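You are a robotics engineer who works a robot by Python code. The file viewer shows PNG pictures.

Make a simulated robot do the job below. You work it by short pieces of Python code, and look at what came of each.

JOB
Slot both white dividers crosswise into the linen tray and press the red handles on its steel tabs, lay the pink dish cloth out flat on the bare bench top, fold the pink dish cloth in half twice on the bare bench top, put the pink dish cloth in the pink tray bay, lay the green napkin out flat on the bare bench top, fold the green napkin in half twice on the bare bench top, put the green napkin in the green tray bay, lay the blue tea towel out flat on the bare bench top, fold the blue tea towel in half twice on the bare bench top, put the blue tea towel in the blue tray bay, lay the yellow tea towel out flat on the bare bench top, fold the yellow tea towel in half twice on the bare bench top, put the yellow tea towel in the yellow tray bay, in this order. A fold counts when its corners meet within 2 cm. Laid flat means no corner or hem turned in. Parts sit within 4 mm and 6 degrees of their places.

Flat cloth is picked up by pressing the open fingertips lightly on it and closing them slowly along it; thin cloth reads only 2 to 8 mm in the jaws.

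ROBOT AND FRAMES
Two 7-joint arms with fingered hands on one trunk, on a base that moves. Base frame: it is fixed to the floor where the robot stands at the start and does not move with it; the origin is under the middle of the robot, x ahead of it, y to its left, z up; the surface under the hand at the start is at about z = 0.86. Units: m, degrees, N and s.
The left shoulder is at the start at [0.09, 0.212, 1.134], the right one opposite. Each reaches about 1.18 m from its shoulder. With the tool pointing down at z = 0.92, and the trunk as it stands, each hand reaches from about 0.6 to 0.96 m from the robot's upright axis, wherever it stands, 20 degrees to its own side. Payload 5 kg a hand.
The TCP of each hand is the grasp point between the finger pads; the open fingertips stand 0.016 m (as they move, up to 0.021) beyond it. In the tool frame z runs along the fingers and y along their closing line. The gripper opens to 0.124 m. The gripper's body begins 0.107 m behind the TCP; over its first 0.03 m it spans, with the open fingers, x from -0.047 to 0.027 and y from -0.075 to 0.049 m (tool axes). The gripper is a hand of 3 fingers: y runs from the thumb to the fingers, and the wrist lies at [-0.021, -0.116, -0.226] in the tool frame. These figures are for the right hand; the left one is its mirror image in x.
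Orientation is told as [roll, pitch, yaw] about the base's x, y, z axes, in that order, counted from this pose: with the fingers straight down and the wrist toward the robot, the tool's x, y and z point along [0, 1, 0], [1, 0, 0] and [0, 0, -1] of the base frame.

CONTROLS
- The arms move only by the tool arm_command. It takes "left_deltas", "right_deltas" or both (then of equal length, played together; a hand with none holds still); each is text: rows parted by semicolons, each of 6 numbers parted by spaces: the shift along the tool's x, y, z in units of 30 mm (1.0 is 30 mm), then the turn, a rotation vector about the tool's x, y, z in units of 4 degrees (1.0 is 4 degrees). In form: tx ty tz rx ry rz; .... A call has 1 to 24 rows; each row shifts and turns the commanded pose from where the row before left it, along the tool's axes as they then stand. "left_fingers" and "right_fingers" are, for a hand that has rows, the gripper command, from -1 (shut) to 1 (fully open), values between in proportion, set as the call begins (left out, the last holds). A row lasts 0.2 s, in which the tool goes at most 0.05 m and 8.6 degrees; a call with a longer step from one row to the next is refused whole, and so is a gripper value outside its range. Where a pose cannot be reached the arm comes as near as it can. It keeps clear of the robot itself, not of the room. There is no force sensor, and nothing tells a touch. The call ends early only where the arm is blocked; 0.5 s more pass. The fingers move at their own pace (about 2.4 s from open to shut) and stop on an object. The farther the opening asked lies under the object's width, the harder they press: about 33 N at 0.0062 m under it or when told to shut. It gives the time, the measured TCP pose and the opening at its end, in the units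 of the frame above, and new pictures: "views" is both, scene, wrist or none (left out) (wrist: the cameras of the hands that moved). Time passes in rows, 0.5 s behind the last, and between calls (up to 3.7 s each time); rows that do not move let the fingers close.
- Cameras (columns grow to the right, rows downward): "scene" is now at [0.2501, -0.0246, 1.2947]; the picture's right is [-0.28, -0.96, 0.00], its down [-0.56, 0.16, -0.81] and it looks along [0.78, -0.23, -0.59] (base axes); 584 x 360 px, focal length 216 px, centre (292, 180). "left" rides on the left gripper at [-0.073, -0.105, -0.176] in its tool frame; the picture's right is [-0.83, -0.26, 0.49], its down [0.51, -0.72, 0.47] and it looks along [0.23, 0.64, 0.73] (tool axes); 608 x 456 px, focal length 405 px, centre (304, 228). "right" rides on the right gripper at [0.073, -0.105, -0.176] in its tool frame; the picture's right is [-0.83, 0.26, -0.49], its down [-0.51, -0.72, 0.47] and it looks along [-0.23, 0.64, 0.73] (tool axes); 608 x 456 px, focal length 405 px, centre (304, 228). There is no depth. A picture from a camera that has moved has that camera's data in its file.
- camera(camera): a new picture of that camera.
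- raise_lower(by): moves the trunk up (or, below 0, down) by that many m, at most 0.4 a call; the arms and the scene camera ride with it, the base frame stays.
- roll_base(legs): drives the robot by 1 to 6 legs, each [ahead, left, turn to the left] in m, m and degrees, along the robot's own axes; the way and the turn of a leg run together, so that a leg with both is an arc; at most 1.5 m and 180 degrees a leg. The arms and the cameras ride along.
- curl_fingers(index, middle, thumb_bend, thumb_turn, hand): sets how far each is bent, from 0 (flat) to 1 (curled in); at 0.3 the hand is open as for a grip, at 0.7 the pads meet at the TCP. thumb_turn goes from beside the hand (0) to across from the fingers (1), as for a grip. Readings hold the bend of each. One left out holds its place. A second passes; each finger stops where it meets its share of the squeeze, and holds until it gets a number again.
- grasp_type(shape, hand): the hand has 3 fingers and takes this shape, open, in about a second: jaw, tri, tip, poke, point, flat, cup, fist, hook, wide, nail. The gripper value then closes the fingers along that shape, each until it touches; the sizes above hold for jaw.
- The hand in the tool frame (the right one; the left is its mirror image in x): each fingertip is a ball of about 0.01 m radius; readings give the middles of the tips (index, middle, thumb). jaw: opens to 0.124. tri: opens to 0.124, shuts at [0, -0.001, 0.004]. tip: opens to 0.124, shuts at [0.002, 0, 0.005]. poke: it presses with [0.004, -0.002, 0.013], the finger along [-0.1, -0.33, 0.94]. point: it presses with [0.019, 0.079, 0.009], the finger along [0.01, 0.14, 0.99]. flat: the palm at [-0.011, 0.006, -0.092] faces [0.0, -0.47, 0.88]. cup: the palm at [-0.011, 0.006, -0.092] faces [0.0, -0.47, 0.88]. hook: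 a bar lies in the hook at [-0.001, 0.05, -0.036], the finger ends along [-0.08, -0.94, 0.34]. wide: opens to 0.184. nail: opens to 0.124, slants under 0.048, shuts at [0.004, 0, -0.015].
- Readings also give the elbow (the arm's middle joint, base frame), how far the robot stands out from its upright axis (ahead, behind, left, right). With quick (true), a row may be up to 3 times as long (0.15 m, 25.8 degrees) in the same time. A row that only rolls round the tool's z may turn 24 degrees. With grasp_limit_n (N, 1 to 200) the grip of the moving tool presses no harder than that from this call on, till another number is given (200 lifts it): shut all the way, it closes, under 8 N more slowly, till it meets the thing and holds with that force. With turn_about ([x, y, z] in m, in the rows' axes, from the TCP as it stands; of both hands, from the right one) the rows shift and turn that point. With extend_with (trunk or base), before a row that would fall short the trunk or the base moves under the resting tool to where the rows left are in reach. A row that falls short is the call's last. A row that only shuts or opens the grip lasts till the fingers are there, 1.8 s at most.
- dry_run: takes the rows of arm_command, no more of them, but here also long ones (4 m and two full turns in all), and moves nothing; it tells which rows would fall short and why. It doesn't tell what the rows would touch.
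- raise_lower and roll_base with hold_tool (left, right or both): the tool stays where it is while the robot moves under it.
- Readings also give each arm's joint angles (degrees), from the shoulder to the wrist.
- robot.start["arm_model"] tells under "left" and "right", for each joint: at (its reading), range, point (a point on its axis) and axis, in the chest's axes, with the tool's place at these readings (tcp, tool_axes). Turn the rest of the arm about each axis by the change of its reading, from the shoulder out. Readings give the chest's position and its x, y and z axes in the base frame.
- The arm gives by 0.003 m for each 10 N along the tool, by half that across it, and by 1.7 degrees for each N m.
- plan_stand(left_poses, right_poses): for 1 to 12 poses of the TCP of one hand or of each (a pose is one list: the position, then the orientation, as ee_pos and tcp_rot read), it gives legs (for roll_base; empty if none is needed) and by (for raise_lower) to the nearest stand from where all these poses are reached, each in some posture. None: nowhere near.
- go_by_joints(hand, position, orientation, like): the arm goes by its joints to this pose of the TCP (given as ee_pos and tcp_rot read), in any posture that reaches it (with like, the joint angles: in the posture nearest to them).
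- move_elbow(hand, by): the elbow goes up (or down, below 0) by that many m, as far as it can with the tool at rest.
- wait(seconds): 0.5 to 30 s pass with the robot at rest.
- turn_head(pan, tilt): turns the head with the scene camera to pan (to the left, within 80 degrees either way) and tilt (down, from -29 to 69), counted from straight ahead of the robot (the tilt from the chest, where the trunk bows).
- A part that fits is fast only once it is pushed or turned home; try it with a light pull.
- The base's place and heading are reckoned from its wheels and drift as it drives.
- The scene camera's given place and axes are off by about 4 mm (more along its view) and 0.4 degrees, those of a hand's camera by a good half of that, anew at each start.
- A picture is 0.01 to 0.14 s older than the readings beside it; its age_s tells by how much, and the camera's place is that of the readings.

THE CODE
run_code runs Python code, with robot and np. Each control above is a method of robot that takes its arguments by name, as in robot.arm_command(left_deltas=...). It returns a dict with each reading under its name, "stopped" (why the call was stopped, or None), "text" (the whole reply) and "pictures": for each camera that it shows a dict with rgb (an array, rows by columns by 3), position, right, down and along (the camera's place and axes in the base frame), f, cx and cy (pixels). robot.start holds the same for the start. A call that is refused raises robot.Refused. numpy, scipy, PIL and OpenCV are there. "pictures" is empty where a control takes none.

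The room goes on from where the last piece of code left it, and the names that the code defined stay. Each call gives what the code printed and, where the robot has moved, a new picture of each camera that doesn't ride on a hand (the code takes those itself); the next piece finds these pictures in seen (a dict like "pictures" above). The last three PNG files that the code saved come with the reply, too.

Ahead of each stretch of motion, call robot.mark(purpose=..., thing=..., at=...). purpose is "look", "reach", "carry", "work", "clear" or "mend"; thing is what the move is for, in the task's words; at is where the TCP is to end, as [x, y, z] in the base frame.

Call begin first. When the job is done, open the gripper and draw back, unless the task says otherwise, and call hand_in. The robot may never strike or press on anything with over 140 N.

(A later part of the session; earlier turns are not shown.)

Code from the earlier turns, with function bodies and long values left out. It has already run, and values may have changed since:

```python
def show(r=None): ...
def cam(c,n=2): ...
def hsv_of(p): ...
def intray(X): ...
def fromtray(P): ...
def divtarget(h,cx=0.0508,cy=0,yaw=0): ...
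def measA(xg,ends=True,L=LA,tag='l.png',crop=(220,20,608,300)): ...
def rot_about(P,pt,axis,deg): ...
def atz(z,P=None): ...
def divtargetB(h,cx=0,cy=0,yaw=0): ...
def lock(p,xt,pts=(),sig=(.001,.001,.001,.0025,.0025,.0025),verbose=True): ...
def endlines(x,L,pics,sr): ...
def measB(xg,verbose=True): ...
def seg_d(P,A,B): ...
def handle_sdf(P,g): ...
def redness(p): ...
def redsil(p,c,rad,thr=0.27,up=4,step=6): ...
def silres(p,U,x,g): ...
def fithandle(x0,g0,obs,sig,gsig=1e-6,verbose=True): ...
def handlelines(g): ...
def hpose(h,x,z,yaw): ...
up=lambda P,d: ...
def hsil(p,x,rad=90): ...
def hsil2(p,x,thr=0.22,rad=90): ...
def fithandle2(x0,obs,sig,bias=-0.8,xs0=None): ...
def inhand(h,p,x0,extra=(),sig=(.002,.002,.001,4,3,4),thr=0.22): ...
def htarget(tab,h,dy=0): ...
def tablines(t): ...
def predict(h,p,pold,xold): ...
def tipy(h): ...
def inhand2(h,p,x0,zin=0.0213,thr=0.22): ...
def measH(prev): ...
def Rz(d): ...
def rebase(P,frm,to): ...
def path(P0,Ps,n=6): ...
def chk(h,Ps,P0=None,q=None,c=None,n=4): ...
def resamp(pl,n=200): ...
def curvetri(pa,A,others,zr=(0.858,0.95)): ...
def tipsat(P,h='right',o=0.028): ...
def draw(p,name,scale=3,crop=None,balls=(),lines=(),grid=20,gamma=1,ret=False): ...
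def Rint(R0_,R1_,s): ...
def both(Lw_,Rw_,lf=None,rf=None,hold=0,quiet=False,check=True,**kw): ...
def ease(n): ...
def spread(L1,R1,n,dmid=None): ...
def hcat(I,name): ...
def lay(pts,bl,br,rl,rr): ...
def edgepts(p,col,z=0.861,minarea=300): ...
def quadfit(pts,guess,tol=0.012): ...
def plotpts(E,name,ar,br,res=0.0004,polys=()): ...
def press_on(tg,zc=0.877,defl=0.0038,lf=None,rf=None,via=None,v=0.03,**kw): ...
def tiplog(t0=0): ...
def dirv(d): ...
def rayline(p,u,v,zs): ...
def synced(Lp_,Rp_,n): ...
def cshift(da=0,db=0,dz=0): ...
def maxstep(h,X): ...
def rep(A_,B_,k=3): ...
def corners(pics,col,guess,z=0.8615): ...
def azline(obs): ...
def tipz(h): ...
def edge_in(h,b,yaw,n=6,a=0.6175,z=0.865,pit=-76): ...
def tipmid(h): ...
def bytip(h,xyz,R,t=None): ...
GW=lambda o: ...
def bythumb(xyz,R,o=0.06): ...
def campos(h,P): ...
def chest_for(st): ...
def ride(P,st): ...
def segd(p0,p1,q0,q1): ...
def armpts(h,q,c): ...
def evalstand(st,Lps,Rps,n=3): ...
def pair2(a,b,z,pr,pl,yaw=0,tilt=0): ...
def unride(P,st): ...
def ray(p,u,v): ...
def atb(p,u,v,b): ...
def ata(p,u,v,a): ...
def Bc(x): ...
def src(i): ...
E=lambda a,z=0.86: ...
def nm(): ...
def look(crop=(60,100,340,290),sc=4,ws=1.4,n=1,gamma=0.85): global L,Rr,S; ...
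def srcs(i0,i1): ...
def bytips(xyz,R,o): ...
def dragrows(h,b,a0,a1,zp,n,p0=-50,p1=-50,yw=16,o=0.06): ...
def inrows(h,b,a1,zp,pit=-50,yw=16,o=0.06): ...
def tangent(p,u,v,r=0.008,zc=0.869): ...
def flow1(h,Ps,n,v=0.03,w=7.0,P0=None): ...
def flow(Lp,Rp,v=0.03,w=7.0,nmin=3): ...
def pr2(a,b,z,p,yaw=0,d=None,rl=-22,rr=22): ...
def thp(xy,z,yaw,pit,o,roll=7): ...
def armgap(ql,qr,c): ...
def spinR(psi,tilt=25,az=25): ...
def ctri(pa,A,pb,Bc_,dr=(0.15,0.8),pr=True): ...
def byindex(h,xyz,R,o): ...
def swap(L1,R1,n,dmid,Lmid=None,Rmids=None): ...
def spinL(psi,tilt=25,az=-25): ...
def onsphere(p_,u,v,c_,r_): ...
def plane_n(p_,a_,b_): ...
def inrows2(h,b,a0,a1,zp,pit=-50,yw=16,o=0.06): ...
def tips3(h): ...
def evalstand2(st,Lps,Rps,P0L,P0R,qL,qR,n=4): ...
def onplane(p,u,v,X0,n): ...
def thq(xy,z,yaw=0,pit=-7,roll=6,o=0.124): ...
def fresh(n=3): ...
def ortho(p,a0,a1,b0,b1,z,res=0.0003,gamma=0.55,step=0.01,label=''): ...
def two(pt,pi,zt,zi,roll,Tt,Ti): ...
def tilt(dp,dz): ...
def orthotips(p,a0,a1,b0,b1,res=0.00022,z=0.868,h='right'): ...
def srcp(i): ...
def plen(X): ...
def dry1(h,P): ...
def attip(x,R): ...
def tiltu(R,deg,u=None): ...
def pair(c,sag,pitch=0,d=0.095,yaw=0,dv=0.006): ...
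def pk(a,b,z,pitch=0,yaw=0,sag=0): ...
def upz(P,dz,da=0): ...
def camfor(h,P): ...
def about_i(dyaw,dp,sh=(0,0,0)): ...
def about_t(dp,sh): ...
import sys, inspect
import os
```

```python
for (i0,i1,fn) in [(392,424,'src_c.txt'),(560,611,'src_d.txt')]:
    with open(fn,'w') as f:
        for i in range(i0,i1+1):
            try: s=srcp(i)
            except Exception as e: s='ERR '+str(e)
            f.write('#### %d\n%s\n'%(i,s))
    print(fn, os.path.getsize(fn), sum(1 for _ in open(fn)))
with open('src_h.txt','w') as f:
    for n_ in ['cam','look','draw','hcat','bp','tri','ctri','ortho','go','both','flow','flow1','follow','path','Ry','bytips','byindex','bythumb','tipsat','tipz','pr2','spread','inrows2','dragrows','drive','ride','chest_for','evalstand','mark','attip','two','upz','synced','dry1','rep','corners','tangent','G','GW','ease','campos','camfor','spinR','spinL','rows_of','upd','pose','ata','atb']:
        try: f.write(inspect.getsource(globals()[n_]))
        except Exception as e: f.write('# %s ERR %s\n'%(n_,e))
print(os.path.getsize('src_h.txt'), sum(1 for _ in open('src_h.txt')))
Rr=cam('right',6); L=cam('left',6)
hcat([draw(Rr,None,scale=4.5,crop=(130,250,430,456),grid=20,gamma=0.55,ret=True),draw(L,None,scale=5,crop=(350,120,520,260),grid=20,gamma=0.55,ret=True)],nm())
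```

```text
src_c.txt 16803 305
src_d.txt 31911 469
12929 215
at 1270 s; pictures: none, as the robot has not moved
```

View /workdir/runs/start0/src_h.txt

```text
     1	# cam ERR could not get source code
     2	def look(crop=(60,100,340,290),sc=4,ws=1.4,n=1,gamma=0.85):
     3	    global S,L,Rr
     4	    S=cam('scene',n); Rr=cam('right',n); L=cam('left',n)
     5	    draw(S,nm(),scale=sc,crop=crop,gamma=gamma,grid=20)
     6	    hcat([draw(L,None,scale=ws,gamma=gamma,grid=40,ret=True),draw(Rr,None,scale=ws,gamma=gamma,grid=40,ret=True)],nm())
     7	def draw(p,name,scale=3,crop=None,balls=(),lines=(),grid=20,gamma=1,ret=False):
     8	    im=p['rgb']; H_,W_=im.shape[:2]
     9	    x0,y0,x1,y1=crop or (0,0,W_,H_)
    10	    im=(255*(np.asarray(im,float)/255)**gamma).clip(0,255).astype(np.uint8)
    11	    I=Image.fromarray(im).crop((x0,y0,x1,y1)).resize((int((x1-x0)*scale),int((y1-y0)*scale)),Image.BICUBIC)
    12	    d=ImageDraw.Draw(I)
    13	    f=lambda u,v:((u-x0)*scale,(v-y0)*scale)
    14	    if grid:
    15	        for u in range(-(-x0//grid)*grid,x1,grid):
    16	            d.text((f(u,0)[0]+2,1),str(u),fill=(255,255,0))
    17	            for v in range(-(-y0//grid)*grid,y1,grid):
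    18	                a_,b_=f(u,v); d.line([a_-2,b_,a_+2,b_],fill=(0,255,255)); d.line([a_,b_-2,a_,b_+2],fill=(0,255,255))
    19	        for v in range(-(-y0//grid)*grid,y1,grid): d.text((1,f(0,v)[1]-5),str(v),fill=(255,255,0))
    20	    for B_ in balls:
    21	        r_=0.01
    22	        if len(B_)==4: r_=B_[3]
    23	        X_=np.array(B_[:3],float); uv=np.array(proj(p,X_)).ravel()[:2]; dep=(X_-p['position'])@p['along']
    24	        if dep<=0.01: continue
    25	        a_,b_=f(*uv); rr=r_*p['f']/dep*scale
    26	        d.ellipse([a_-rr,b_-rr,a_+rr,b_+rr],outline=(255,255,255))
    27	    for ln_ in lines:
    28	        d.line([f(*np.array(proj(p,np.array(x,float))).ravel()[:2]) for x in ln_],fill=(255,255,0))
    29	    if ret: return I
    30	    I.save(name)
    31	def hcat(I,name):
    32	    W_=sum(i.width for i in I); H_=max(i.height for i in I); o=Image.new('RGB',(W_,H_)); x=0
    33	    for i in I: o.paste(i,(x,0)); x+=i.width
    34	    o.save(name)
    35	# bp ERR could not get source code
    36	# tri ERR could not get source code
    37	def ctri(pa,A,pb,Bc_,dr=(0.15,0.8),pr=True):
    38	    cb=resamp(Bc_); out=[]
    39	    for u,v in A:
    40	        d=ray(pa,u,v); ts=np.arange(dr[0],dr[1],0.001); Xs=pa['position']+ts[:,None]*d
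    41	        Y=Xs-pb['position']; dep=Y@pb['along']; uv=np.c_[pb['cx']+pb['f']*(Y@pb['right'])/dep,pb['cy']+pb['f']*(Y@pb['down'])/dep]
    42	        e=np.min(np.linalg.norm(uv[:,None]-np.asarray(cb)[None],axis=2),axis=1); e[dep<0.02]=1e9; i=np.argmin(e); out.append(Xs[i])
    43	        if pr: print((u,v),np.round(Xs[i],3),round(float(e[i]),1))
    44	    return np.array(out)
    45	def ortho(p,a0,a1,b0,b1,z,res=0.0003,gamma=0.55,step=0.01,label=''):
    46	    aa=np.arange(a1,a0,-res); bb_=np.arange(b1,b0,-res)
    47	    Bm,Am=np.meshgrid(bb_,aa); X=np.stack([Am,Bm,np.full_like(Am,z)],-1)-p['position']
    48	    d=X@p['along']; u=p['cx']+p['f']*(X@p['right'])/d-0.5; v=p['cy']+p['f']*(X@p['down'])/d-0.5
    49	    im=cv2.remap(np.asarray(p['rgb'],np.float32),u.astype(np.float32),v.astype(np.float32),cv2.INTER_CUBIC)
    50	    I=Image.fromarray((255*(im.clip(0,255)/255)**gamma).astype(np.uint8)); dr=ImageDraw.Draw(I)
    51	    for a in np.arange(np.ceil(a0/step)*step,a1,step):
    52	        dr.text((1,(a1-a)/res-5),'%.2f'%a,fill=(255,255,0))
    53	        for b in np.arange(np.ceil(b0/step)*step,b1,step):
    54	            x,y=(b1-b)/res,(a1-a)/res; dr.line([x-1.5,y,x+1.5,y],fill=(0,255,255)); dr.line([x,y-1.5,x,y+1.5],fill=(0,255,255))
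    55	    for b in np.arange(np.ceil(b0/step)*step,b1,step)[::2]: dr.text(((b1-b)/res-14,1),'%.2f'%b,fill=(255,255,0))
    56	    dr.text((40,20),label,fill=(255,255,255))
    57	    return I
    58	# go ERR could not get source code
    59	def both(Lw_,Rw_,lf=None,rf=None,hold=0,quiet=False,check=True,**kw):
    60	    """play explicit per-row bench poses for both hands (None = hand rests)"""
    61	    out=None; n_=len(Lw_ or Rw_)
    62	    Lw_=None if Lw_ is None else list(Lw_)+[Lw_[-1]]*hold; Rw_=None if Rw_ is None else list(Rw_)+[Rw_[-1]]*hold; n_+=hold
    63	    for i0 in range(0,n_,24):
    64	        a_={}; new={}
    65	        for h,Ps in (('left',Lw_),('right',Rw_)):
    66	            if Ps is None: continue
    67	            p0,R0_=CMD[h]; rws=[]
    68	            for p1,R1_ in Ps[i0:i0+24]:
    69	                d=R0_.T@(np.asarray(p1)-p0)/0.03; w_=np.degrees(Rot.from_matrix(R0_.T@R1_).as_rotvec())/4
    70	                rws.append(' '.join('%.4f'%x for x in np.r_[d,w_])); p0,R0_=np.asarray(p1,float),R1_
    71	            a_[h+'_deltas']='; '.join(rws); new[h]=(p0,R0_)
    72	        if check:
    73	            t_=robot.dry_run(**a_)['text']
    74	            if not t_.startswith('every row is in reach'): print('DRY:',t_[:700]); return None
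    75	        if i0==0:
    76	            if lf is not None: a_['left_fingers']=float(lf)
    77	            if rf is not None: a_['right_fingers']=float(rf)
    78	        out=upd(robot.arm_command(**a_,**kw)); CMD.update(new)
    79	        if out['stopped']: print(out['text'][:400]); sync(list(new)); break
    80	    if not quiet: show()
    81	    return out
    82	def flow(Lp,Rp,v=0.03,w=7.0,nmin=3):
    83	    n=max(nmin,int(np.ceil(1.15*max(flow1(h,P,None,v,w) for h,P in (('left',Lp),('right',Rp)) if P is not None)))+1)
    84	    while True:
    85	        A=None if Lp is None else flow1('left',Lp,n,v,w); B=None if Rp is None else flow1('right',Rp,n,v,w)
    86	        if all(X is None or (maxstep(h,X)[0]<=0.048 and maxstep(h,X)[1]<=8.3) for h,X in (('left',A),('right',B))): return A,B
    87	        n+=1
    88	def flow1(h,Ps,n,v=0.03,w=7.0,P0=None):
    89	    Ps=[P0 or CMD[h]]+list(Ps)
    90	    d=[max(np.linalg.norm(b[0]-a[0])/v,np.degrees(Rot.from_matrix(a[1].T@b[1]).magnitude())/w,1e-3) for a,b in zip(Ps,Ps[1:])]
    91	    k=np.r_[0,np.cumsum(d)]; tot=k[-1]; k/=tot
    92	    if n is None: return tot
    93	    cs=CubicSpline(k,np.array([x[0] for x in Ps]),bc_type='natural'); sl=Slerp(k,Rot.from_matrix([x[1] for x in Ps]))
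    94	    return [(cs(s),sl(min(s,1)).as_matrix()) for s in ease(n)]
    95	def follow(h,poses,q=None,c=None):
    96	    c=c or chestB(); q=np.array(ST['r'][h+'_joint angles']) if q is None else q; out=[]
    97	    for p,R in poses:
    98	        q,e=ik(h,p,R,c,q,margin=0.5); out.append((q,e,fk(h,q,c,True)[2][3]))
    99	    return out
   100	def path(P0,Ps,n=6):
   101	    out=[]; 
   102	    for P1 in Ps:
   103	        for s in np.linspace(0,1,n+1)[1:]:
   104	            out.append((P0[0]*(1-s)+P1[0]*s, (Rot.from_matrix(P0[1])*Rot.from_rotvec(s*(Rot.from_matrix(P0[1]).inv()*Rot.from_matrix(P1[1])).as_rotvec())).as_matrix()))
   105	        P0=P1
   106	    return out
   107	# Ry ERR could not get source code
   108	def bytips(xyz,R,o): return (np.array(xyz,float)-R@np.array([0,0.0095+o/2,0.0045]),R)
   109	def byindex(h,xyz,R,o):
   110	    s=1 if h=='right' else -1
   111	    return (np.array(xyz,float)-R@np.array([s*0.009,0.01+o/2,0.005]),R)
   112	def bythumb(xyz,R,o=0.06): return (np.array(xyz,float)-R@np.array([0,-0.011-o/2,0.003]),R)
   113	def tipsat(P,h='right',o=0.028):
   114	    s=1 if h=='right' else -1
   115	    return [P[0]+P[1]@np.array(x) for x in ([s*0.008,0.01+o/2,0.005],[-s*0.016,0.01+o/2,0.005],[0,-0.011-o/2,0.003])]
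   116	def tipz(h):
   117	    p,R=pose(h); return [np.round(p+R@np.array(t),4) for t in ST['r'][h+'_fingertips']]
   118	def pr2(a,b,z,p,yaw=0,d=None,rl=-22,rr=22):
   119	    d=DB if d is None else d; Rm=rotm(np.array([0,0,1.]),np.radians(yaw)); c=np.array([a,b,z])
   120	    return (c+Rm@np.array([0,d/2,0]),Rm@Ry(0,p,rl)),(c-Rm@np.array([0,d/2,0]),Rm@Ry(0,p,rr))
   121	def spread(L1,R1,n,dmid=None):
   122	    """move both hands to L1,R1 so that their distance changes evenly (the joining line swings round)"""
   123	    L0_,R0_=CMD['left'],CMD['right']; m0=(L0_[0]+R0_[0])/2; m1=(L1[0]+R1[0])/2
   124	    v0=L0_[0]-R0_[0]; v1=L1[0]-R1[0]; d0=np.linalg.norm(v0); d1=np.linalg.norm(v1)
   125	    om=np.arccos(np.clip(v0@v1/d0/d1,-1,1)); A_=[];B_=[]
   126	    for s in ease(n):
   127	        u=(np.sin((1-s)*om)*v0/d0+np.sin(s*om)*v1/d1)/np.sin(om) if om>1e-3 else v0/d0
   128	        d=d0*(1-s)+d1*s-(dmid or 0)*np.sin(np.pi*s); m=m0*(1-s)+m1*s
   129	        A_.append((m+u*d/2,Rint(L0_[1],L1[1],s))); B_.append((m-u*d/2,Rint(R0_[1],R1[1],s)))
   130	    return A_,B_
   131	def inrows2(h,b,a0,a1,zp,pit=-50,yw=16,o=0.06):
   132	    s_=-1 if h=='left' else 1
   133	    return [bytips([a0+(a1-a0)*f,b,z],Ry(s_*yw,pit),o) for f,z in [(0.2,0.881),(0.5,0.879),(0.85,0.878),(1,0.875),(1,zp+0.001),(1,zp)]]
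   134	def dragrows(h,b,a0,a1,zp,n,p0=-50,p1=-50,yw=16,o=0.06):
   135	    s_=-1 if h=='left' else 1
   136	    return [bytips([a0+(a1-a0)*s,b,zp],Ry(s_*yw,p0+(p1-p0)*s),o) for s in ease(n)]
   137	# drive ERR could not get source code
   138	def ride(P,st):
   139	    b=baseB(); Rr=rotm(np.array([0,0,1.]),np.radians(st[2]-b[2])); return (Rr@(P[0]-np.array([b[0],b[1],0]))+np.array([st[0],st[1],0]),Rr@P[1])
   140	def chest_for(st):
   141	    c=chestB(); b=baseB(); Rr=Rz(st[2]-b[2]) if False else rotm(np.array([0,0,1.]),np.radians(st[2]-b[2]))
   142	    return (Rr@(c[0]-np.array([b[0],b[1],0]))+np.array([st[0],st[1],0]),Rr@c[1])
   143	def evalstand(st,Lps,Rps,n=3):
   144	    c=chest_for(st); res={}
   145	    for h,Ps in (('left',Lps),('right',Rps)):
   146	        ps=path(ride(CMD[h],st),Ps,n); res[h]=follow(h,ps,None,c)
   147	    e=max(x[1] for h in res for x in res[h]); eb=min(x[2][1] for x in res['right']); dm=9
   148	    for xl,xr in zip(res['left'],res['right']):
   149	        L=armpts('left',xl[0],c); R_=armpts('right',xr[0],c)
   150	        dm=min(dm,min(segd(L[i],L[i+1],R_[j],R_[j+1]) for i in (0,1) for j in (0,1)))
   151	    return round(e,3),round(eb,3),round(dm,3),np.round(res['left'][-1][0]).astype(int).tolist(),np.round(res['right'][-1][0]).astype(int).tolist()
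   152	# mark ERR could not get source code
   153	def attip(x,R): return (np.array(x,float)-R@np.array([0,0,0.004]),R)
   154	def two(pt,pi,zt,zi,roll,Tt,Ti):
   155	    """pose that puts the thumb tip Tt and index tip Ti (tool frame) on the line pt->pi"""
   156	    from scipy.optimize import least_squares
   157	    X=np.array([pt[0],pt[1],zt]); Y=np.array([pi[0],pi[1],zi]); d=(Y-X)/np.linalg.norm(Y-X); t=np.array(Ti)-np.array(Tt); t=t/np.linalg.norm(t)
   158	    s=least_squares(lambda x:Ry(x[0],x[1],roll)@t-d,[np.degrees(np.arctan2(d[1],d[0])),0]).x; R=Ry(s[0],s[1],roll)
   159	    return ((X+Y)/2-R@((np.array(Tt)+np.array(Ti))/2),R)
   160	def upz(P,dz,da=0): return (P[0]+np.array([da,0,dz]),P[1])
   161	def synced(Lp_,Rp_,n):
   162	    """spline through matching waypoints of both hands, same parameter"""
   163	    from scipy.interpolate import CubicSpline
   164	    from scipy.spatial.transform import Slerp
   165	    out=[]; ref=Rp_ if Rp_ is not None else Lp_; h0='right' if Rp_ is not None else 'left'
   166	    P_=np.array([CMD[h0][0]]+[x[0] for x in ref]); k_=np.r_[0,np.cumsum(np.linalg.norm(np.diff(P_,axis=0),axis=1)+1e-4)]; k_/=k_[-1]
   167	    for h,Ps in (('left',Lp_),('right',Rp_)):
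   168	        if Ps is None: out.append(None); continue
   169	        Ps=[CMD[h]]+list(Ps); cs=CubicSpline(k_,np.array([x[0] for x in Ps]),bc_type='natural'); sl=Slerp(k_,Rot.from_matrix([x[1] for x in Ps]))
   170	        out.append([(cs(s),sl(min(s,1)).as_matrix()) for s in ease(n)])
   171	    return out
   172	def dry1(h,P):
   173	    p0,R0_=CMD[h]; n=6; rows=[]; 
   174	    from scipy.spatial.transform import Slerp
   175	    sl=Slerp([0,1],Rot.from_matrix([R0_,P[1]])); pp,RR=p0,R0_
   176	    for s in np.linspace(0,1,n+1)[1:]:
   177	        p1=p0+(P[0]-p0)*s; R1_=sl(s).as_matrix()
   178	        d=RR.T@(p1-pp)/0.03; w_=np.degrees(Rot.from_matrix(RR.T@R1_).as_rotvec())/4
   179	        rows.append(' '.join('%.4f'%x for x in np.r_[d,w_])); pp,RR=p1,R1_
   180	    return robot.dry_run(**{h+'_deltas':'; '.join(rows)})['text']
   181	def rep(A_,B_,k=3):
   182	    for h,X in (('left',A_),('right',B_)):
   183	        if X is None: continue
   184	        o=follow(h,X); print(h,'step',maxstep(h,X),[np.round(x[0]).astype(int).tolist() for x in o[::k]+[o[-1]]],'e',round(max(x[1] for x in o),4))
   185	def corners(pics,col,guess,z=0.8615):
   186	    P=np.vstack([e for e in (edgepts(p,col,z) for p in pics) if len(e)]); g,n=quadfit(P,guess)
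   187	    print(np.round(g,4).tolist(),n,'sides',np.round([np.linalg.norm(g[i]-g[(i+1)%4]) for i in range(4)],3)); return g
   188	def tangent(p,u,v,r=0.008,zc=0.869):
   189	    """front of a horizontal roll of radius r whose silhouette is at the pixel"""
   190	    d=ray(p,u,v); n=np.array([d[2],0,-d[0]]); n/=np.linalg.norm(n); n*=-np.sign(n[0])  # outward normal toward the robot
   191	    X=bp(p,u,v,zc+r*n[2]); return np.round([X[0]-r*n[0]-r,X[1]],4)
   192	# G ERR could not get source code
   193	GW=lambda o:float(np.clip(2*o/0.184-1,-1,1))
   194	def ease(n):
   195	    s=np.linspace(0,1,n+1)[1:]; return 0.5*s+0.5*(3*s**2-2*s**3)
   196	def campos(h,P): return P[0]+P[1]@np.array([0.073 if h=='right' else -0.073,-0.105,-0.176])
   197	def camfor(h,P):
   198	    s=1 if h=='right' else -1
   199	    p,R=P
   200	    if h=='right': rt,dn,al=[-0.83,0.26,-0.49],[-0.51,-0.72,0.47],[-0.23,0.64,0.73]
   201	    else: rt,dn,al=[-0.83,-0.26,0.49],[0.51,-0.72,0.47],[0.23,0.64,0.73]
   202	    return dict(position=p+R@np.array([0.073*s,-0.105,-0.176]),right=R@np.array(rt),down=R@np.array(dn),along=R@np.array(al),f=405,cx=304,cy=228)
   203	def spinR(psi,tilt=25,az=25):
   204	    """hand spun by psi about its own z; the fingers lean by tilt toward the compass direction az"""
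   205	    axis=np.array([np.sin(np.radians(az)),-np.cos(np.radians(az)),0.0])
   206	    return rotm(axis,np.radians(tilt))@Ry(psi,0,0)
   207	def spinL(psi,tilt=25,az=-25):
   208	    axis=np.array([np.sin(np.radians(az)),-np.cos(np.radians(az)),0.0]); return rotm(axis,np.radians(tilt))@Ry(psi,0,0)
   209	# rows_of ERR could not get source code
   210	# upd ERR could not get source code
   211	# pose ERR could not get source code
   212	def ata(p,u,v,a):
   213	    d=ray(p,u,v); return p['position']+d*(a-p['position'][0])/d[0]
   214	def atb(p,u,v,b):
   215	    d=ray(p,u,v); return p['position']+d*(b-p['position'][1])/d[1]
   216	
```

View /workdir/runs/start0/src_c.txt

```text
     1	#### 392
     2	pc=mid+0.013*ax+0.001*np.array([0.744,0.668,0]); Rq=Ry(42,-0.8,0)
     3	mark('reach','blue tea towel',[pc[0],pc[1],0.875])
     4	p,R0_=CMD['right']
     5	B=[(np.r_[p[:2]+(pc[:2]-p[:2])*s,z],Rint(R0_,Rq,s)) for s,z in [(0.3,0.931),(0.7,0.923),(1,0.911),(1,0.897),(1,0.885),(1,0.877),(1,0.874)]]
     6	both(None,B,rf=G(0.044),grasp_limit_n=12,quiet=True)
     7	print(np.round(tipz('right'),4).tolist())
     8	p,Rq=CMD['right']
     9	both(None,[(p+np.array([0,0,-0.0005]),Rq)]*7,rf=-1,grasp_limit_n=12)
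    10	mark('carry','blue tea towel',[0.70,0.33,1.45])
    11	p,Rq=CMD['right']
    12	B=[(p+np.array([da,db,dz]),Rq) for da,db,dz in [(0,0,0.006),(-0.001,0,0.016),(-0.004,0.001,0.032),(-0.009,0.002,0.052),(-0.015,0.004,0.075),(-0.022,0.006,0.098),(-0.027,0.008,0.115),(-0.03,0.009,0.125)]]
    13	both(None,B,grasp_limit_n=15)
    14	Rr=cam('right',2); S=cam('scene',3)
    15	hcat([draw(Rr,None,scale=3,crop=(200,200,480,456),gamma=0.6,grid=20,ret=True),draw(S,None,scale=7,crop=(230,90,370,200),gamma=0.6,grid=20,ret=True)],nm())
    16	
    17	#### 393
    18	H=(np.array([0.955,0.34,1.43]),Ry(35,-24,5))
    19	_,B=flow(None,[(np.array([1.03,0.29,1.18]),Ry(40,-10,2)),H],v=0.032); rep(None,B,6)
    20	r=both(None,B,quiet=True)
    21	if r is not None:
    22	    drive((-0.02,0.42,0))
    23	    look(crop=(130,0,430,300),sc=3.5,n=2)
    24	
    25	#### 394
    26	S=cam('scene',1); S2_=cam('scene',1)
    27	hcat([draw(S,None,scale=5.5,crop=(200,0,340,190),gamma=0.7,grid=20,ret=True),draw(S2_,None,scale=5.5,crop=(200,0,340,190),gamma=0.7,grid=20,ret=True)],nm())
    28	print(np.round(S['position'],3))
    29	for n_,u,v in [('c1',268,53),('left',231,80),('botL',256,152),('bot',272,168),('botR',306,160)]:
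    30	    print(n_,np.round(ata(S,u,v,0.71),3))
    31	
    32	#### 395
    33	c=chestB()
    34	def armgap(ql,qr,c):
    35	    Lq=armpts('left',ql,c); R_=armpts('right',qr,c)
    36	    return min(segd(Lq[i],Lq[i+1],R_[j],R_[j+1]) for i in range(len(Lq)-1) for j in range(len(R_)-1))
    37	for bR in (0.28,0.36,0.44):
    38	  for psi,pit in ((-55,-10),(-75,-10),(-95,-5),(-110,0)):
    39	    H=(np.array([0.76,bR,1.43]),Ry(psi,pit,5))
    40	    oR=follow('right',path(CMD['right'],[H],12))
    41	    ang=np.radians(-90+psi-35); C3=H[0]+np.array([0.10*np.cos(ang),0.10*np.sin(ang),-0.41]); yl=np.degrees(ang)+180+90
    42	    PL=(C3,Ry(yl,-2,-68)); oL=follow('left',path(CMD['left'],[PL],12))
    43	    print(bR,psi,round(yl),'R',np.round(oR[-1][0]).astype(int).tolist(),round(max(x[1] for x in oR),3),np.round(oR[-1][2],2),'L',np.round(oL[-1][0]).astype(int).tolist(),round(max(x[1] for x in oL),3),np.round(oL[-1][2],2),round(armgap(oL[-1][0],oR[-1][0],c),2))
    44	
    45	#### 396
    46	def spinR(psi,tilt=25,az=25):
    47	    """hand spun by psi about its own z; the fingers lean by tilt toward the compass direction az"""
    48	    axis=np.array([np.sin(np.radians(az)),-np.cos(np.radians(az)),0.0])
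    49	    return rotm(axis,np.radians(tilt))@Ry(psi,0,0)
    50	print(np.round(spinR(35,24,35)[:,2],3),np.round(CMD['right'][1][:,2],3))
    51	for a_,bR,z_ in ((0.72,0.30,1.45),(0.70,0.34,1.45),(0.76,0.30,1.47),(0.68,0.28,1.47)):
    52	  for tilt,az in ((30,40),(40,40),(30,70),(45,60)):
    53	    ps=[(CMD['right'][0]+(np.array([a_,bR,z_])-CMD['right'][0])*min(1,s*1.5),spinR(35+s*180,24+(tilt-24)*s,45+(az-45)*s)) for s in np.linspace(0,1,25)[1:]]
    54	    oR=follow('right',ps)
    55	    print((a_,bR,z_),tilt,az,np.round(oR[11][0]).astype(int).tolist(),np.round(oR[-1][0]).astype(int).tolist(),[round(x[1],3) for x in oR[11::4]],np.round(oR[-1][2],2))
    56	
    57	#### 397
    58	S149=S
    59	P0=CMD['right']; T1=np.array([0.71,0.32,1.45])
    60	n=22; B=[]
    61	R00=spinR(35,24,45)
    62	for s in ease(n):
    63	    Rn=spinR(35+s*135,24+19*s,45+10*s)
    64	    B.append((P0[0]+(T1-P0[0])*s,Rint(P0[1],R00,min(1,4*s))@R00.T@Rn))
    65	LP=(np.array([0.675,0.535,1.075]),Ry(3,-3,-68))
    66	A=flow1('left',[LP],n); rep(A,B,7)
    67	mark('carry','blue tea towel',T1)
    68	r=both(A,B,hold=3)
    69	
    70	#### 398
    71	S=cam('scene',1); L=cam('left',1); Rr=cam('right',1)
    72	hcat([draw(S,None,scale=5,crop=(200,0,340,190),gamma=0.7,grid=20,ret=True),draw(L,None,scale=2,gamma=0.7,grid=40,ret=True)],nm())
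    73	draw(Rr,nm(),scale=1.6,gamma=0.7,grid=40)
    74	
    75	#### 399
    76	S150,L150=S,L
    77	for s_ in [(248.3,160),(243,147.5),(259,143),(268,131.5)]:
    78	    for l_ in [(378,329),(455,333),(399,257),(448,297)]:
    79	        X,res=tri((S,*s_),(L,*l_)); print(s_,l_,np.round(X,3),round(float(max(np.abs(res[0]).max(),np.abs(res[1]).max())),1))
    80	L=cam('left',3); S=cam('scene',4)
    81	hcat([draw(S,None,scale=10,crop=(210,70,280,170),gamma=0.55,grid=10,ret=True),draw(L,None,scale=4.5,crop=(360,130,608,350),gamma=0.5,grid=20,ret=True)],nm())
    82	
    83	#### 400
    84	def ctri(pa,A,pb,Bc_,dr=(0.15,0.8),pr=True):
    85	    cb=resamp(Bc_); out=[]
    86	    for u,v in A:
    87	        d=ray(pa,u,v); ts=np.arange(dr[0],dr[1],0.001); Xs=pa['position']+ts[:,None]*d
    88	        Y=Xs-pb['position']; dep=Y@pb['along']; uv=np.c_[pb['cx']+pb['f']*(Y@pb['right'])/dep,pb['cy']+pb['f']*(Y@pb['down'])/dep]
    89	        e=np.min(np.linalg.norm(uv[:,None]-np.asarray(cb)[None],axis=2),axis=1); e[dep<0.02]=1e9; i=np.argmin(e); out.append(Xs[i])
    90	        if pr: print((u,v),np.round(Xs[i],3),round(float(e[i]),1))
    91	    return np.array(out)
    92	print('C3 hem'); H3=ctri(L,[(453.5,333.5),(459.5,318),(465,305),(473,296),(490,287),(520,268),(555,246)],S,[(243.2,148),(240.5,140),(238.5,133),(236.5,120),(235,105),(233,92),(231.5,77)])
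    93	print('outer hem'); HO=ctri(L,[(400,325),(418,310),(447,297),(462,280),(478,265),(520,246),(570,232)],S,[(248.3,159),(243,149),(237.5,137),(228,123),(221,109),(219.5,92),(225,84),(232,77),(245,60)])
    94	print('bottom'); print(tri((S,258.5,143.5),(L,462.5,330)))
    95	
    96	#### 401
    97	def byindex(h,xyz,R,o):
    98	    s=1 if h=='right' else -1
    99	    return (np.array(xyz,float)-R@np.array([s*0.009,0.01+o/2,0.005]),R)
   100	Rq=Ry(32,-2,-80); o=0.032
   101	P1=byindex('left',(0.707,0.408,1.068),Rq,o)
   102	A,_=flow([(np.array([0.68,0.46,1.066]),Ry(22,-2,-77)),P1],None,v=0.022); rep(A,None,20)
   103	print(np.round(tipsat(P1,'left',o),3),np.round(campos('left',P1),3))
   104	mark('reach','blue tea towel',[0.70,0.355,1.085])
   105	r=both(A,None,lf=GW(o),hold=1)
   106	L=cam('left',2); S=cam('scene',3); print(np.round(tipz('left'),4).tolist())
   107	hcat([draw(S,None,scale=8,crop=(190,70,280,180),gamma=0.55,grid=10,ret=True,balls=tipz('left')),draw(L,None,scale=3.5,crop=(240,180,520,440),gamma=0.5,grid=20,ret=True)],nm())
   108	
   109	#### 402
   110	print(tri((S,241,148.5),(L,341,310)), tri((S,257.8,144),(L,373,340)))
   111	H3=ctri(L,[(358,285),(378,262),(410,243)],S,[(241.2,148),(238.5,140),(236.5,133),(235,120),(233.5,105),(231.5,92)])
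   112	Pts=[(0.708,0.398,1.068),(0.709,0.386,1.069),(0.712,0.376,1.073),(0.716,0.371,1.081),(0.719,0.369,1.089),(0.720,0.368,1.094)]
   113	A=[byindex('left',x,Ry(32-1.2*i,-2,-80),o) for i,x in enumerate(Pts)]
   114	r=both(A,None,hold=1)
   115	L=cam('left',2); S=cam('scene',3); print(np.round(tipz('left'),4).tolist())
   116	hcat([draw(S,None,scale=8,crop=(190,70,280,180),gamma=0.55,grid=10,ret=True,balls=tipz('left')),draw(L,None,scale=3.5,crop=(240,180,520,440),gamma=0.5,grid=20,ret=True)],nm())
   117	
   118	#### 403
   119	p,Rq=CMD['left']
   120	d=Rq@np.array([-0.003,0.005,0.004])
   121	A=[(p+d*s,Rq) for s in (0.6,1,1,1,1,1)]
   122	r=both(A,None,lf=-1,grasp_limit_n=12)
   123	L=cam('left',2); S=cam('scene',3); print(np.round(tipz('left'),4).tolist(),ST['r']['left_bend'])
   124	hcat([draw(S,None,scale=8,crop=(190,70,280,180),gamma=0.55,grid=10,ret=True),draw(L,None,scale=3.5,crop=(240,180,520,440),gamma=0.5,grid=20,ret=True)],nm())
   125	# plan the swap of heights
   126	def swap(L1,R1,n,dmid,Lmid=None,Rmids=None):
   127	    A,B=spread(L1,R1,n,dmid); return A,B
   128	L1=(np.array([0.70,0.48,1.45]),Ry(-10,-20,0)); R1=(np.array([0.68,0.335,1.13]),Ry(-8,-2,55))
   129	n=34
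   130	P0l,P0r=CMD['left'],CMD['right']
   131	A=flow1('left',[(np.array([0.69,0.47,1.12]),Ry(15,-2,-65)),(np.array([0.685,0.575,1.27]),Ry(0,-8,-32)),L1],n)
   132	B=flow1('right',[(np.array([0.71,0.25,1.40]),spinR(115,33,55)),(np.array([0.70,0.225,1.28]),spinR(50,28,60)),R1],n)
   133	rep(A,B,6); print([round(float(np.linalg.norm(x[0]-y[0])),3) for x,y in zip(A,B)])
   134	
   135	#### 404
   136	mark('work','blue tea towel',[0.69,0.565,1.24])
   137	L1=(np.array([0.69,0.565,1.24]),Ry(-5,-3,-15)); R1=(np.array([0.70,0.215,1.24]),spinR(25,18,70))
   138	n=21
   139	A,B=spread(L1,R1,n,dmid=0.012)
   140	Bo=flow1('right',[(np.array([0.71,0.25,1.37]),spinR(100,32,58)),R1],n)
   141	B=[(b_[0],o_[1]) for b_,o_ in zip(B,Bo)]
   142	rep(A,B,10)
   143	r=both(A,B,hold=1)
   144	look(crop=(100,0,400,230),sc=4.5,n=1)
   145	
   146	#### 405
   147	n=23
   148	A,B=spread(L1,R1,n,dmid=0.012)
   149	Bo=flow1('right',[(np.array([0.71,0.25,1.37]),spinR(100,32,58)),R1],n)
   150	B=[(b_[0],o_[1]) for b_,o_ in zip(B,Bo)]
   151	r=both(A,B,hold=1)
   152	look(crop=(100,0,400,230),sc=4.5,n=1)
   153	
   154	#### 406
   155	mark('work','blue tea towel',[0.70,0.49,1.46])
   156	L1=(np.array([0.70,0.49,1.46]),Ry(-10,-20,0)); R1=(np.array([0.685,0.32,1.17]),Ry(-5,-4,55))
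   157	A,B=spread(L1,R1,15,dmid=0.005); rep(A,B,10)
   158	r=both(A,B,quiet=True)
   159	if r is not None:
   160	    B=[(R1[0]+np.array(d),Ry(-5-6*s,-4+s,55+15*s)) for d,s in [((0,0,0),0),((0,0,-0.002),0),((0,-0.002,-0.006),0.1),((0,-0.008,-0.018),0.3),((-0.002,-0.016,-0.04),0.6),((-0.004,-0.02,-0.062),0.85),((-0.005,-0.02,-0.075),1)]]
   161	    r=both(None,B,rf=G(0.05),hold=3)
   162	
   163	#### 407
   164	S=cam('scene',1); L=cam('left',1); Rr=cam('right',1)
   165	hcat([draw(S,None,scale=4.6,crop=(110,0,310,200),gamma=0.6,grid=20,ret=True),draw(Rr,None,scale=2,crop=(0,0,450,456),gamma=0.6,grid=40,ret=True)],nm())
   166	draw(L,nm(),scale=1.6,gamma=0.7,grid=40)
   167	
   168	#### 408
   169	S151,R151=S,Rr
   170	C0,res=tri((S,188.5,147),(Rr,38,453.5)); print(np.round(C0,3),res)
   171	print('C1',tri((S,231,154.5),(Rr,240,368)))
   172	Hb=ctri(S,[(195,146),(203,144),(212,142),(220,141),(226,140)],Rr,[(38,453),(90,420),(130,394),(166,372),(204,334),(208,323)])
   173	print('pinch->C0',np.linalg.norm(C0-np.mean(tipz('left'),0)))
   174	def spinL(psi,tilt=25,az=-25):
   175	    axis=np.array([np.sin(np.radians(az)),-np.cos(np.radians(az)),0.0]); return rotm(axis,np.radians(tilt))@Ry(psi,0,0)
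   176	for a_,b_,z_ in ((0.70,0.49,1.46),(0.72,0.52,1.44),(0.68,0.46,1.44)):
   177	  for tilt,az in ((30,-30),(40,-40),(40,-10),(45,-60),(50,-30)):
   178	    ps=[(CMD['left'][0]+(np.array([a_,b_,z_])-CMD['left'][0])*min(1,s*1.5),spinL(-10+s*140,20+(tilt-20)*min(1,s*1.5),-10+(az+10)*min(1,s*1.5))) for s in np.linspace(0,1,15)[1:]]
   179	    oL=follow('left',ps)
   180	    print((a_,b_,z_),tilt,az,np.round(oL[9][0]).astype(int).tolist(),np.round(oL[-1][0]).astype(int).tolist(),[round(float(x[1]),3) for x in oL[7::2]])
   181	
   182	#### 409
   183	P0=CMD['left']; T1=np.array([0.705,0.53,1.445]); n=20; A=[]
   184	R00=spinL(-10,20,-10)
   185	for s in ease(n):
   186	    f=min(1,s*1.3)
   187	    A.append((P0[0]+(T1-P0[0])*s,Rint(P0[1],R00,min(1,4*s))@R00.T@spinL(-10+s*122,20+25*f,-10-50*f)))
   188	B=flow1('right',[(np.array([0.672,0.335,1.105]),Ry(-25,-2,78))],n)
   189	rep(A,B,10)
   190	mark('work','blue tea towel',T1)
   191	r=both(A,B,hold=2)
   192	
   193	#### 410
   194	S=cam('scene',1); Rr=cam('right',1)
   195	hcat([draw(S,None,scale=4.6,crop=(110,0,310,200),gamma=0.6,grid=20,ret=True),draw(Rr,None,scale=2,crop=(0,0,450,456),gamma=0.6,grid=40,ret=True)],nm())
   196	
   197	#### 411
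   198	n=22; A=[]
   199	for s in ease(n):
   200	    f=min(1,s*1.3)
   201	    A.append((P0[0]+(T1-P0[0])*s,Rint(P0[1],R00,min(1,4*s))@R00.T@spinL(-10+s*122,20+25*f,-10-50*f)))
   202	B=flow1('right',[(np.array([0.672,0.335,1.105]),Ry(-22,-2,78))],n)
   203	print(maxstep('left',A))
   204	r=both(A,B,hold=2)
   205	
   206	#### 412
   207	S=cam('scene',1); Rr=cam('right',1); L=cam('left',1)
   208	hcat([draw(S,None,scale=5,crop=(80,0,240,190),gamma=0.55,grid=20,ret=True),draw(Rr,None,scale=2.1,crop=(0,0,450,456),gamma=0.55,grid=40,ret=True)],nm())
   209	draw(L,nm(),scale=1.8,gamma=0.55,grid=40)
   210	
   211	#### 413
   212	S152,R152,L152=S,Rr,L
   213	pin=np.mean(tipz('left'),0); print(np.round(pin,3),np.round(L['position'],3))
   214	X,res=tri((S,185.5,160.7),(Rr,216.5,412)); print(np.round(X,3),res,np.linalg.norm(X-pin),np.round(proj(L,X)))
   215	He=ctri(S,[(185,145),(183,135),(178,120),(174,90),(171.5,55),(174,30)],Rr,[(216.5,412),(205,390),(160,338),(110,287),(78,245),(0,175)])
   216	for z in (1.25,1.2,1.15,1.1,1.05,1.0): 
   217	    X=bp(L,364,178,z); print(z,np.round(X,3),np.round(proj(S,X)),np.round(proj(Rr,X)),round(float(np.linalg.norm(X-pin)),3))
   218	S=cam('scene',3); L=cam('left',3)
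   219	hcat([draw(S,None,scale=7,crop=(80,0,200,60),gamma=0.55,grid=20,ret=True),draw(L,None,scale=4,crop=(260,160,430,400),gamma=0.5,grid=20,ret=True)],nm())
   220	
   221	#### 414
   222	c0_=chestB()
   223	for dz in (0,0.12,0.2):
   224	  c=(c0_[0]+[0,0,dz],c0_[1])
   225	  for (a_,b_,z_) in ((0.66,0.50,1.40),(0.60,0.46,1.40),(0.70,0.56,1.40),(0.62,0.36,1.40)):
   226	    for pit,rl in ((-5,0),(0,15)):
   227	        Ps=[(np.array([a_,b_,z_]),Ry(psi,p_,r_)) for psi,p_,r_ in [(50,10,0),(-10,-20,0),(-60,-15,rl),(-100,-10,rl),(-130,pit,rl),(-150,pit,rl),(-170,pit,rl)]]
   228	        oL=follow('left',path(CMD['left'],Ps,4),None,c)
   229	        print(dz,(a_,b_,z_),pit,rl,[round(float(x[1]),3) for x in oL[3::4]],np.round(oL[-5][0]).astype(int).tolist())
   230	for yw in (30,50,70,90):
   231	    for (a_,b_) in ((0.74,0.50),(0.70,0.40)):
   232	        oR=follow('right',path(CMD['right'],[(np.array([a_,b_,1.08]),Ry(yw,-2,78))],12)); print('R',yw,a_,b_,round(max(x[1] for x in oR),3),np.round(oR[-1][0]).astype(int).tolist(),np.round(oR[-1][2],2))
   233	
   234	#### 415
   235	Lp=[(np.array([0.70,0.53,1.43]),spinL(55,33,-40)),(np.array([0.68,0.52,1.425]),Ry(-10,-25,0)),(np.array([0.655,0.51,1.415]),Ry(-75,-15,3))]
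   236	Rp=[(np.array([0.70,0.31,1.095]),Ry(10,-2,75))]
   237	A,B=flow(Lp,Rp,w=7.6); print(len(A)); rep(A,B,10)
   238	mark('work','blue tea towel',Lp[-1][0])
   239	r=both(A,B,hold=1)
   240	
   241	#### 416
   242	S=cam('scene',1); Rr=cam('right',1); L=cam('left',1)
   243	hcat([draw(S,None,scale=4.6,crop=(70,0,270,200),gamma=0.55,grid=20,ret=True),draw(Rr,None,scale=2,crop=(0,0,450,456),gamma=0.55,grid=40,ret=True)],nm())
   244	draw(L,nm(),scale=1.6,gamma=0.55,grid=40)
   245	
   246	#### 417
   247	pin=np.mean(tipz('left'),0); d=ray(S,146,187); o_=S['position']-pin
   248	for Lr in (0.343,):
   249	    bq=o_@d; disc=bq**2-(o_@o_-Lr**2); print([np.round(S['position']+d*(-bq+s*np.sqrt(max(disc,0))),3) for s in (-1,1)],np.round(pin,3))
   250	for a_,b_,z_ in ((0.60,0.45,1.35),(0.58,0.42,1.35),(0.58,0.46,1.33),(0.56,0.42,1.36)):
   251	    for psi,pit,rl in ((-165,-6,8),(-175,-5,12)):
   252	        Ps=[(np.array([0.62,0.48,1.38]),Ry(-120,-12,5)),(np.array([a_,b_,z_]),Ry(psi,pit,rl))]
   253	        oL=follow('left',path(CMD['left'],Ps,8))
   254	        C=np.array([a_+0.065,b_+0.04,z_-0.335]); oR=follow('right',path(CMD['right'],[(C,Ry(45,-2,78))],8))
   255	        print((a_,b_,z_),psi,round(float(oL[-1][1]),3),np.round(oL[-1][0]).astype(int).tolist(),np.round(oL[-1][2],2),'R',round(float(oR[-1][1]),3),np.round(oR[-1][0]).astype(int).tolist(),round(armgap(oL[-1][0],oR[-1][0],chestB()),2))
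   256	
   257	#### 418
   258	Lp=[(np.array([0.62,0.48,1.385]),Ry(-120,-13,5)),(np.array([0.585,0.44,1.355]),Ry(-166,-7,7))]
   259	Rp=[(np.array([0.745,0.35,1.055]),Ry(30,-2,77)),(np.array([0.755,0.405,1.035]),Ry(46,-2,78))]
   260	A,B=flow(Lp,Rp,w=7.0); print(len(A)); rep(A,B,10)
   261	mark('work','blue tea towel',Lp[-1][0])
   262	r=both(A,B,rf=G(0.036),hold=1)
   263	
   264	#### 419
   265	S=cam('scene',1); Rr=cam('right',1); L=cam('left',1)
   266	hcat([draw(S,None,scale=3.6,crop=(100,20,340,260),gamma=0.55,grid=20,ret=True),draw(Rr,None,scale=2,crop=(0,0,450,456),gamma=0.55,grid=40,ret=True)],nm())
   267	draw(L,nm(),scale=1.6,gamma=0.55,grid=40)
   268	
   269	#### 420
   270	R153,S153=Rr,S
   271	pin=np.mean(tipz('left'),0); d=ray(Rr,185,397); print(np.round(Rr['position'],3),np.round(d,3),np.round(pin,3))
   272	for t in np.arange(0.2,0.42,0.03):
   273	    X=Rr['position']+t*d; print(round(t,2),np.round(X,3),round(float(np.linalg.norm(X-pin)),3),np.round(proj(S,X)))
   274	
   275	#### 421
   276	_,B=flow(None,[(np.array([0.715,0.46,1.032]),Ry(62,-2,78))],v=0.018); rep(None,B,10)
   277	mark('reach','blue tea towel',[0.615,0.495,1.035])
   278	r=both(None,B,hold=1)
   279	S=cam('scene',2); Rr=cam('right',2)
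   280	hcat([draw(S,None,scale=3.6,crop=(100,20,340,260),gamma=0.55,grid=20,ret=True),draw(Rr,None,scale=2.6,crop=(0,120,380,456),gamma=0.5,grid=20,ret=True,lines=[[R153['position']+t*d for t in (0.3,0.38)]])],nm())
[306 lines total]
```

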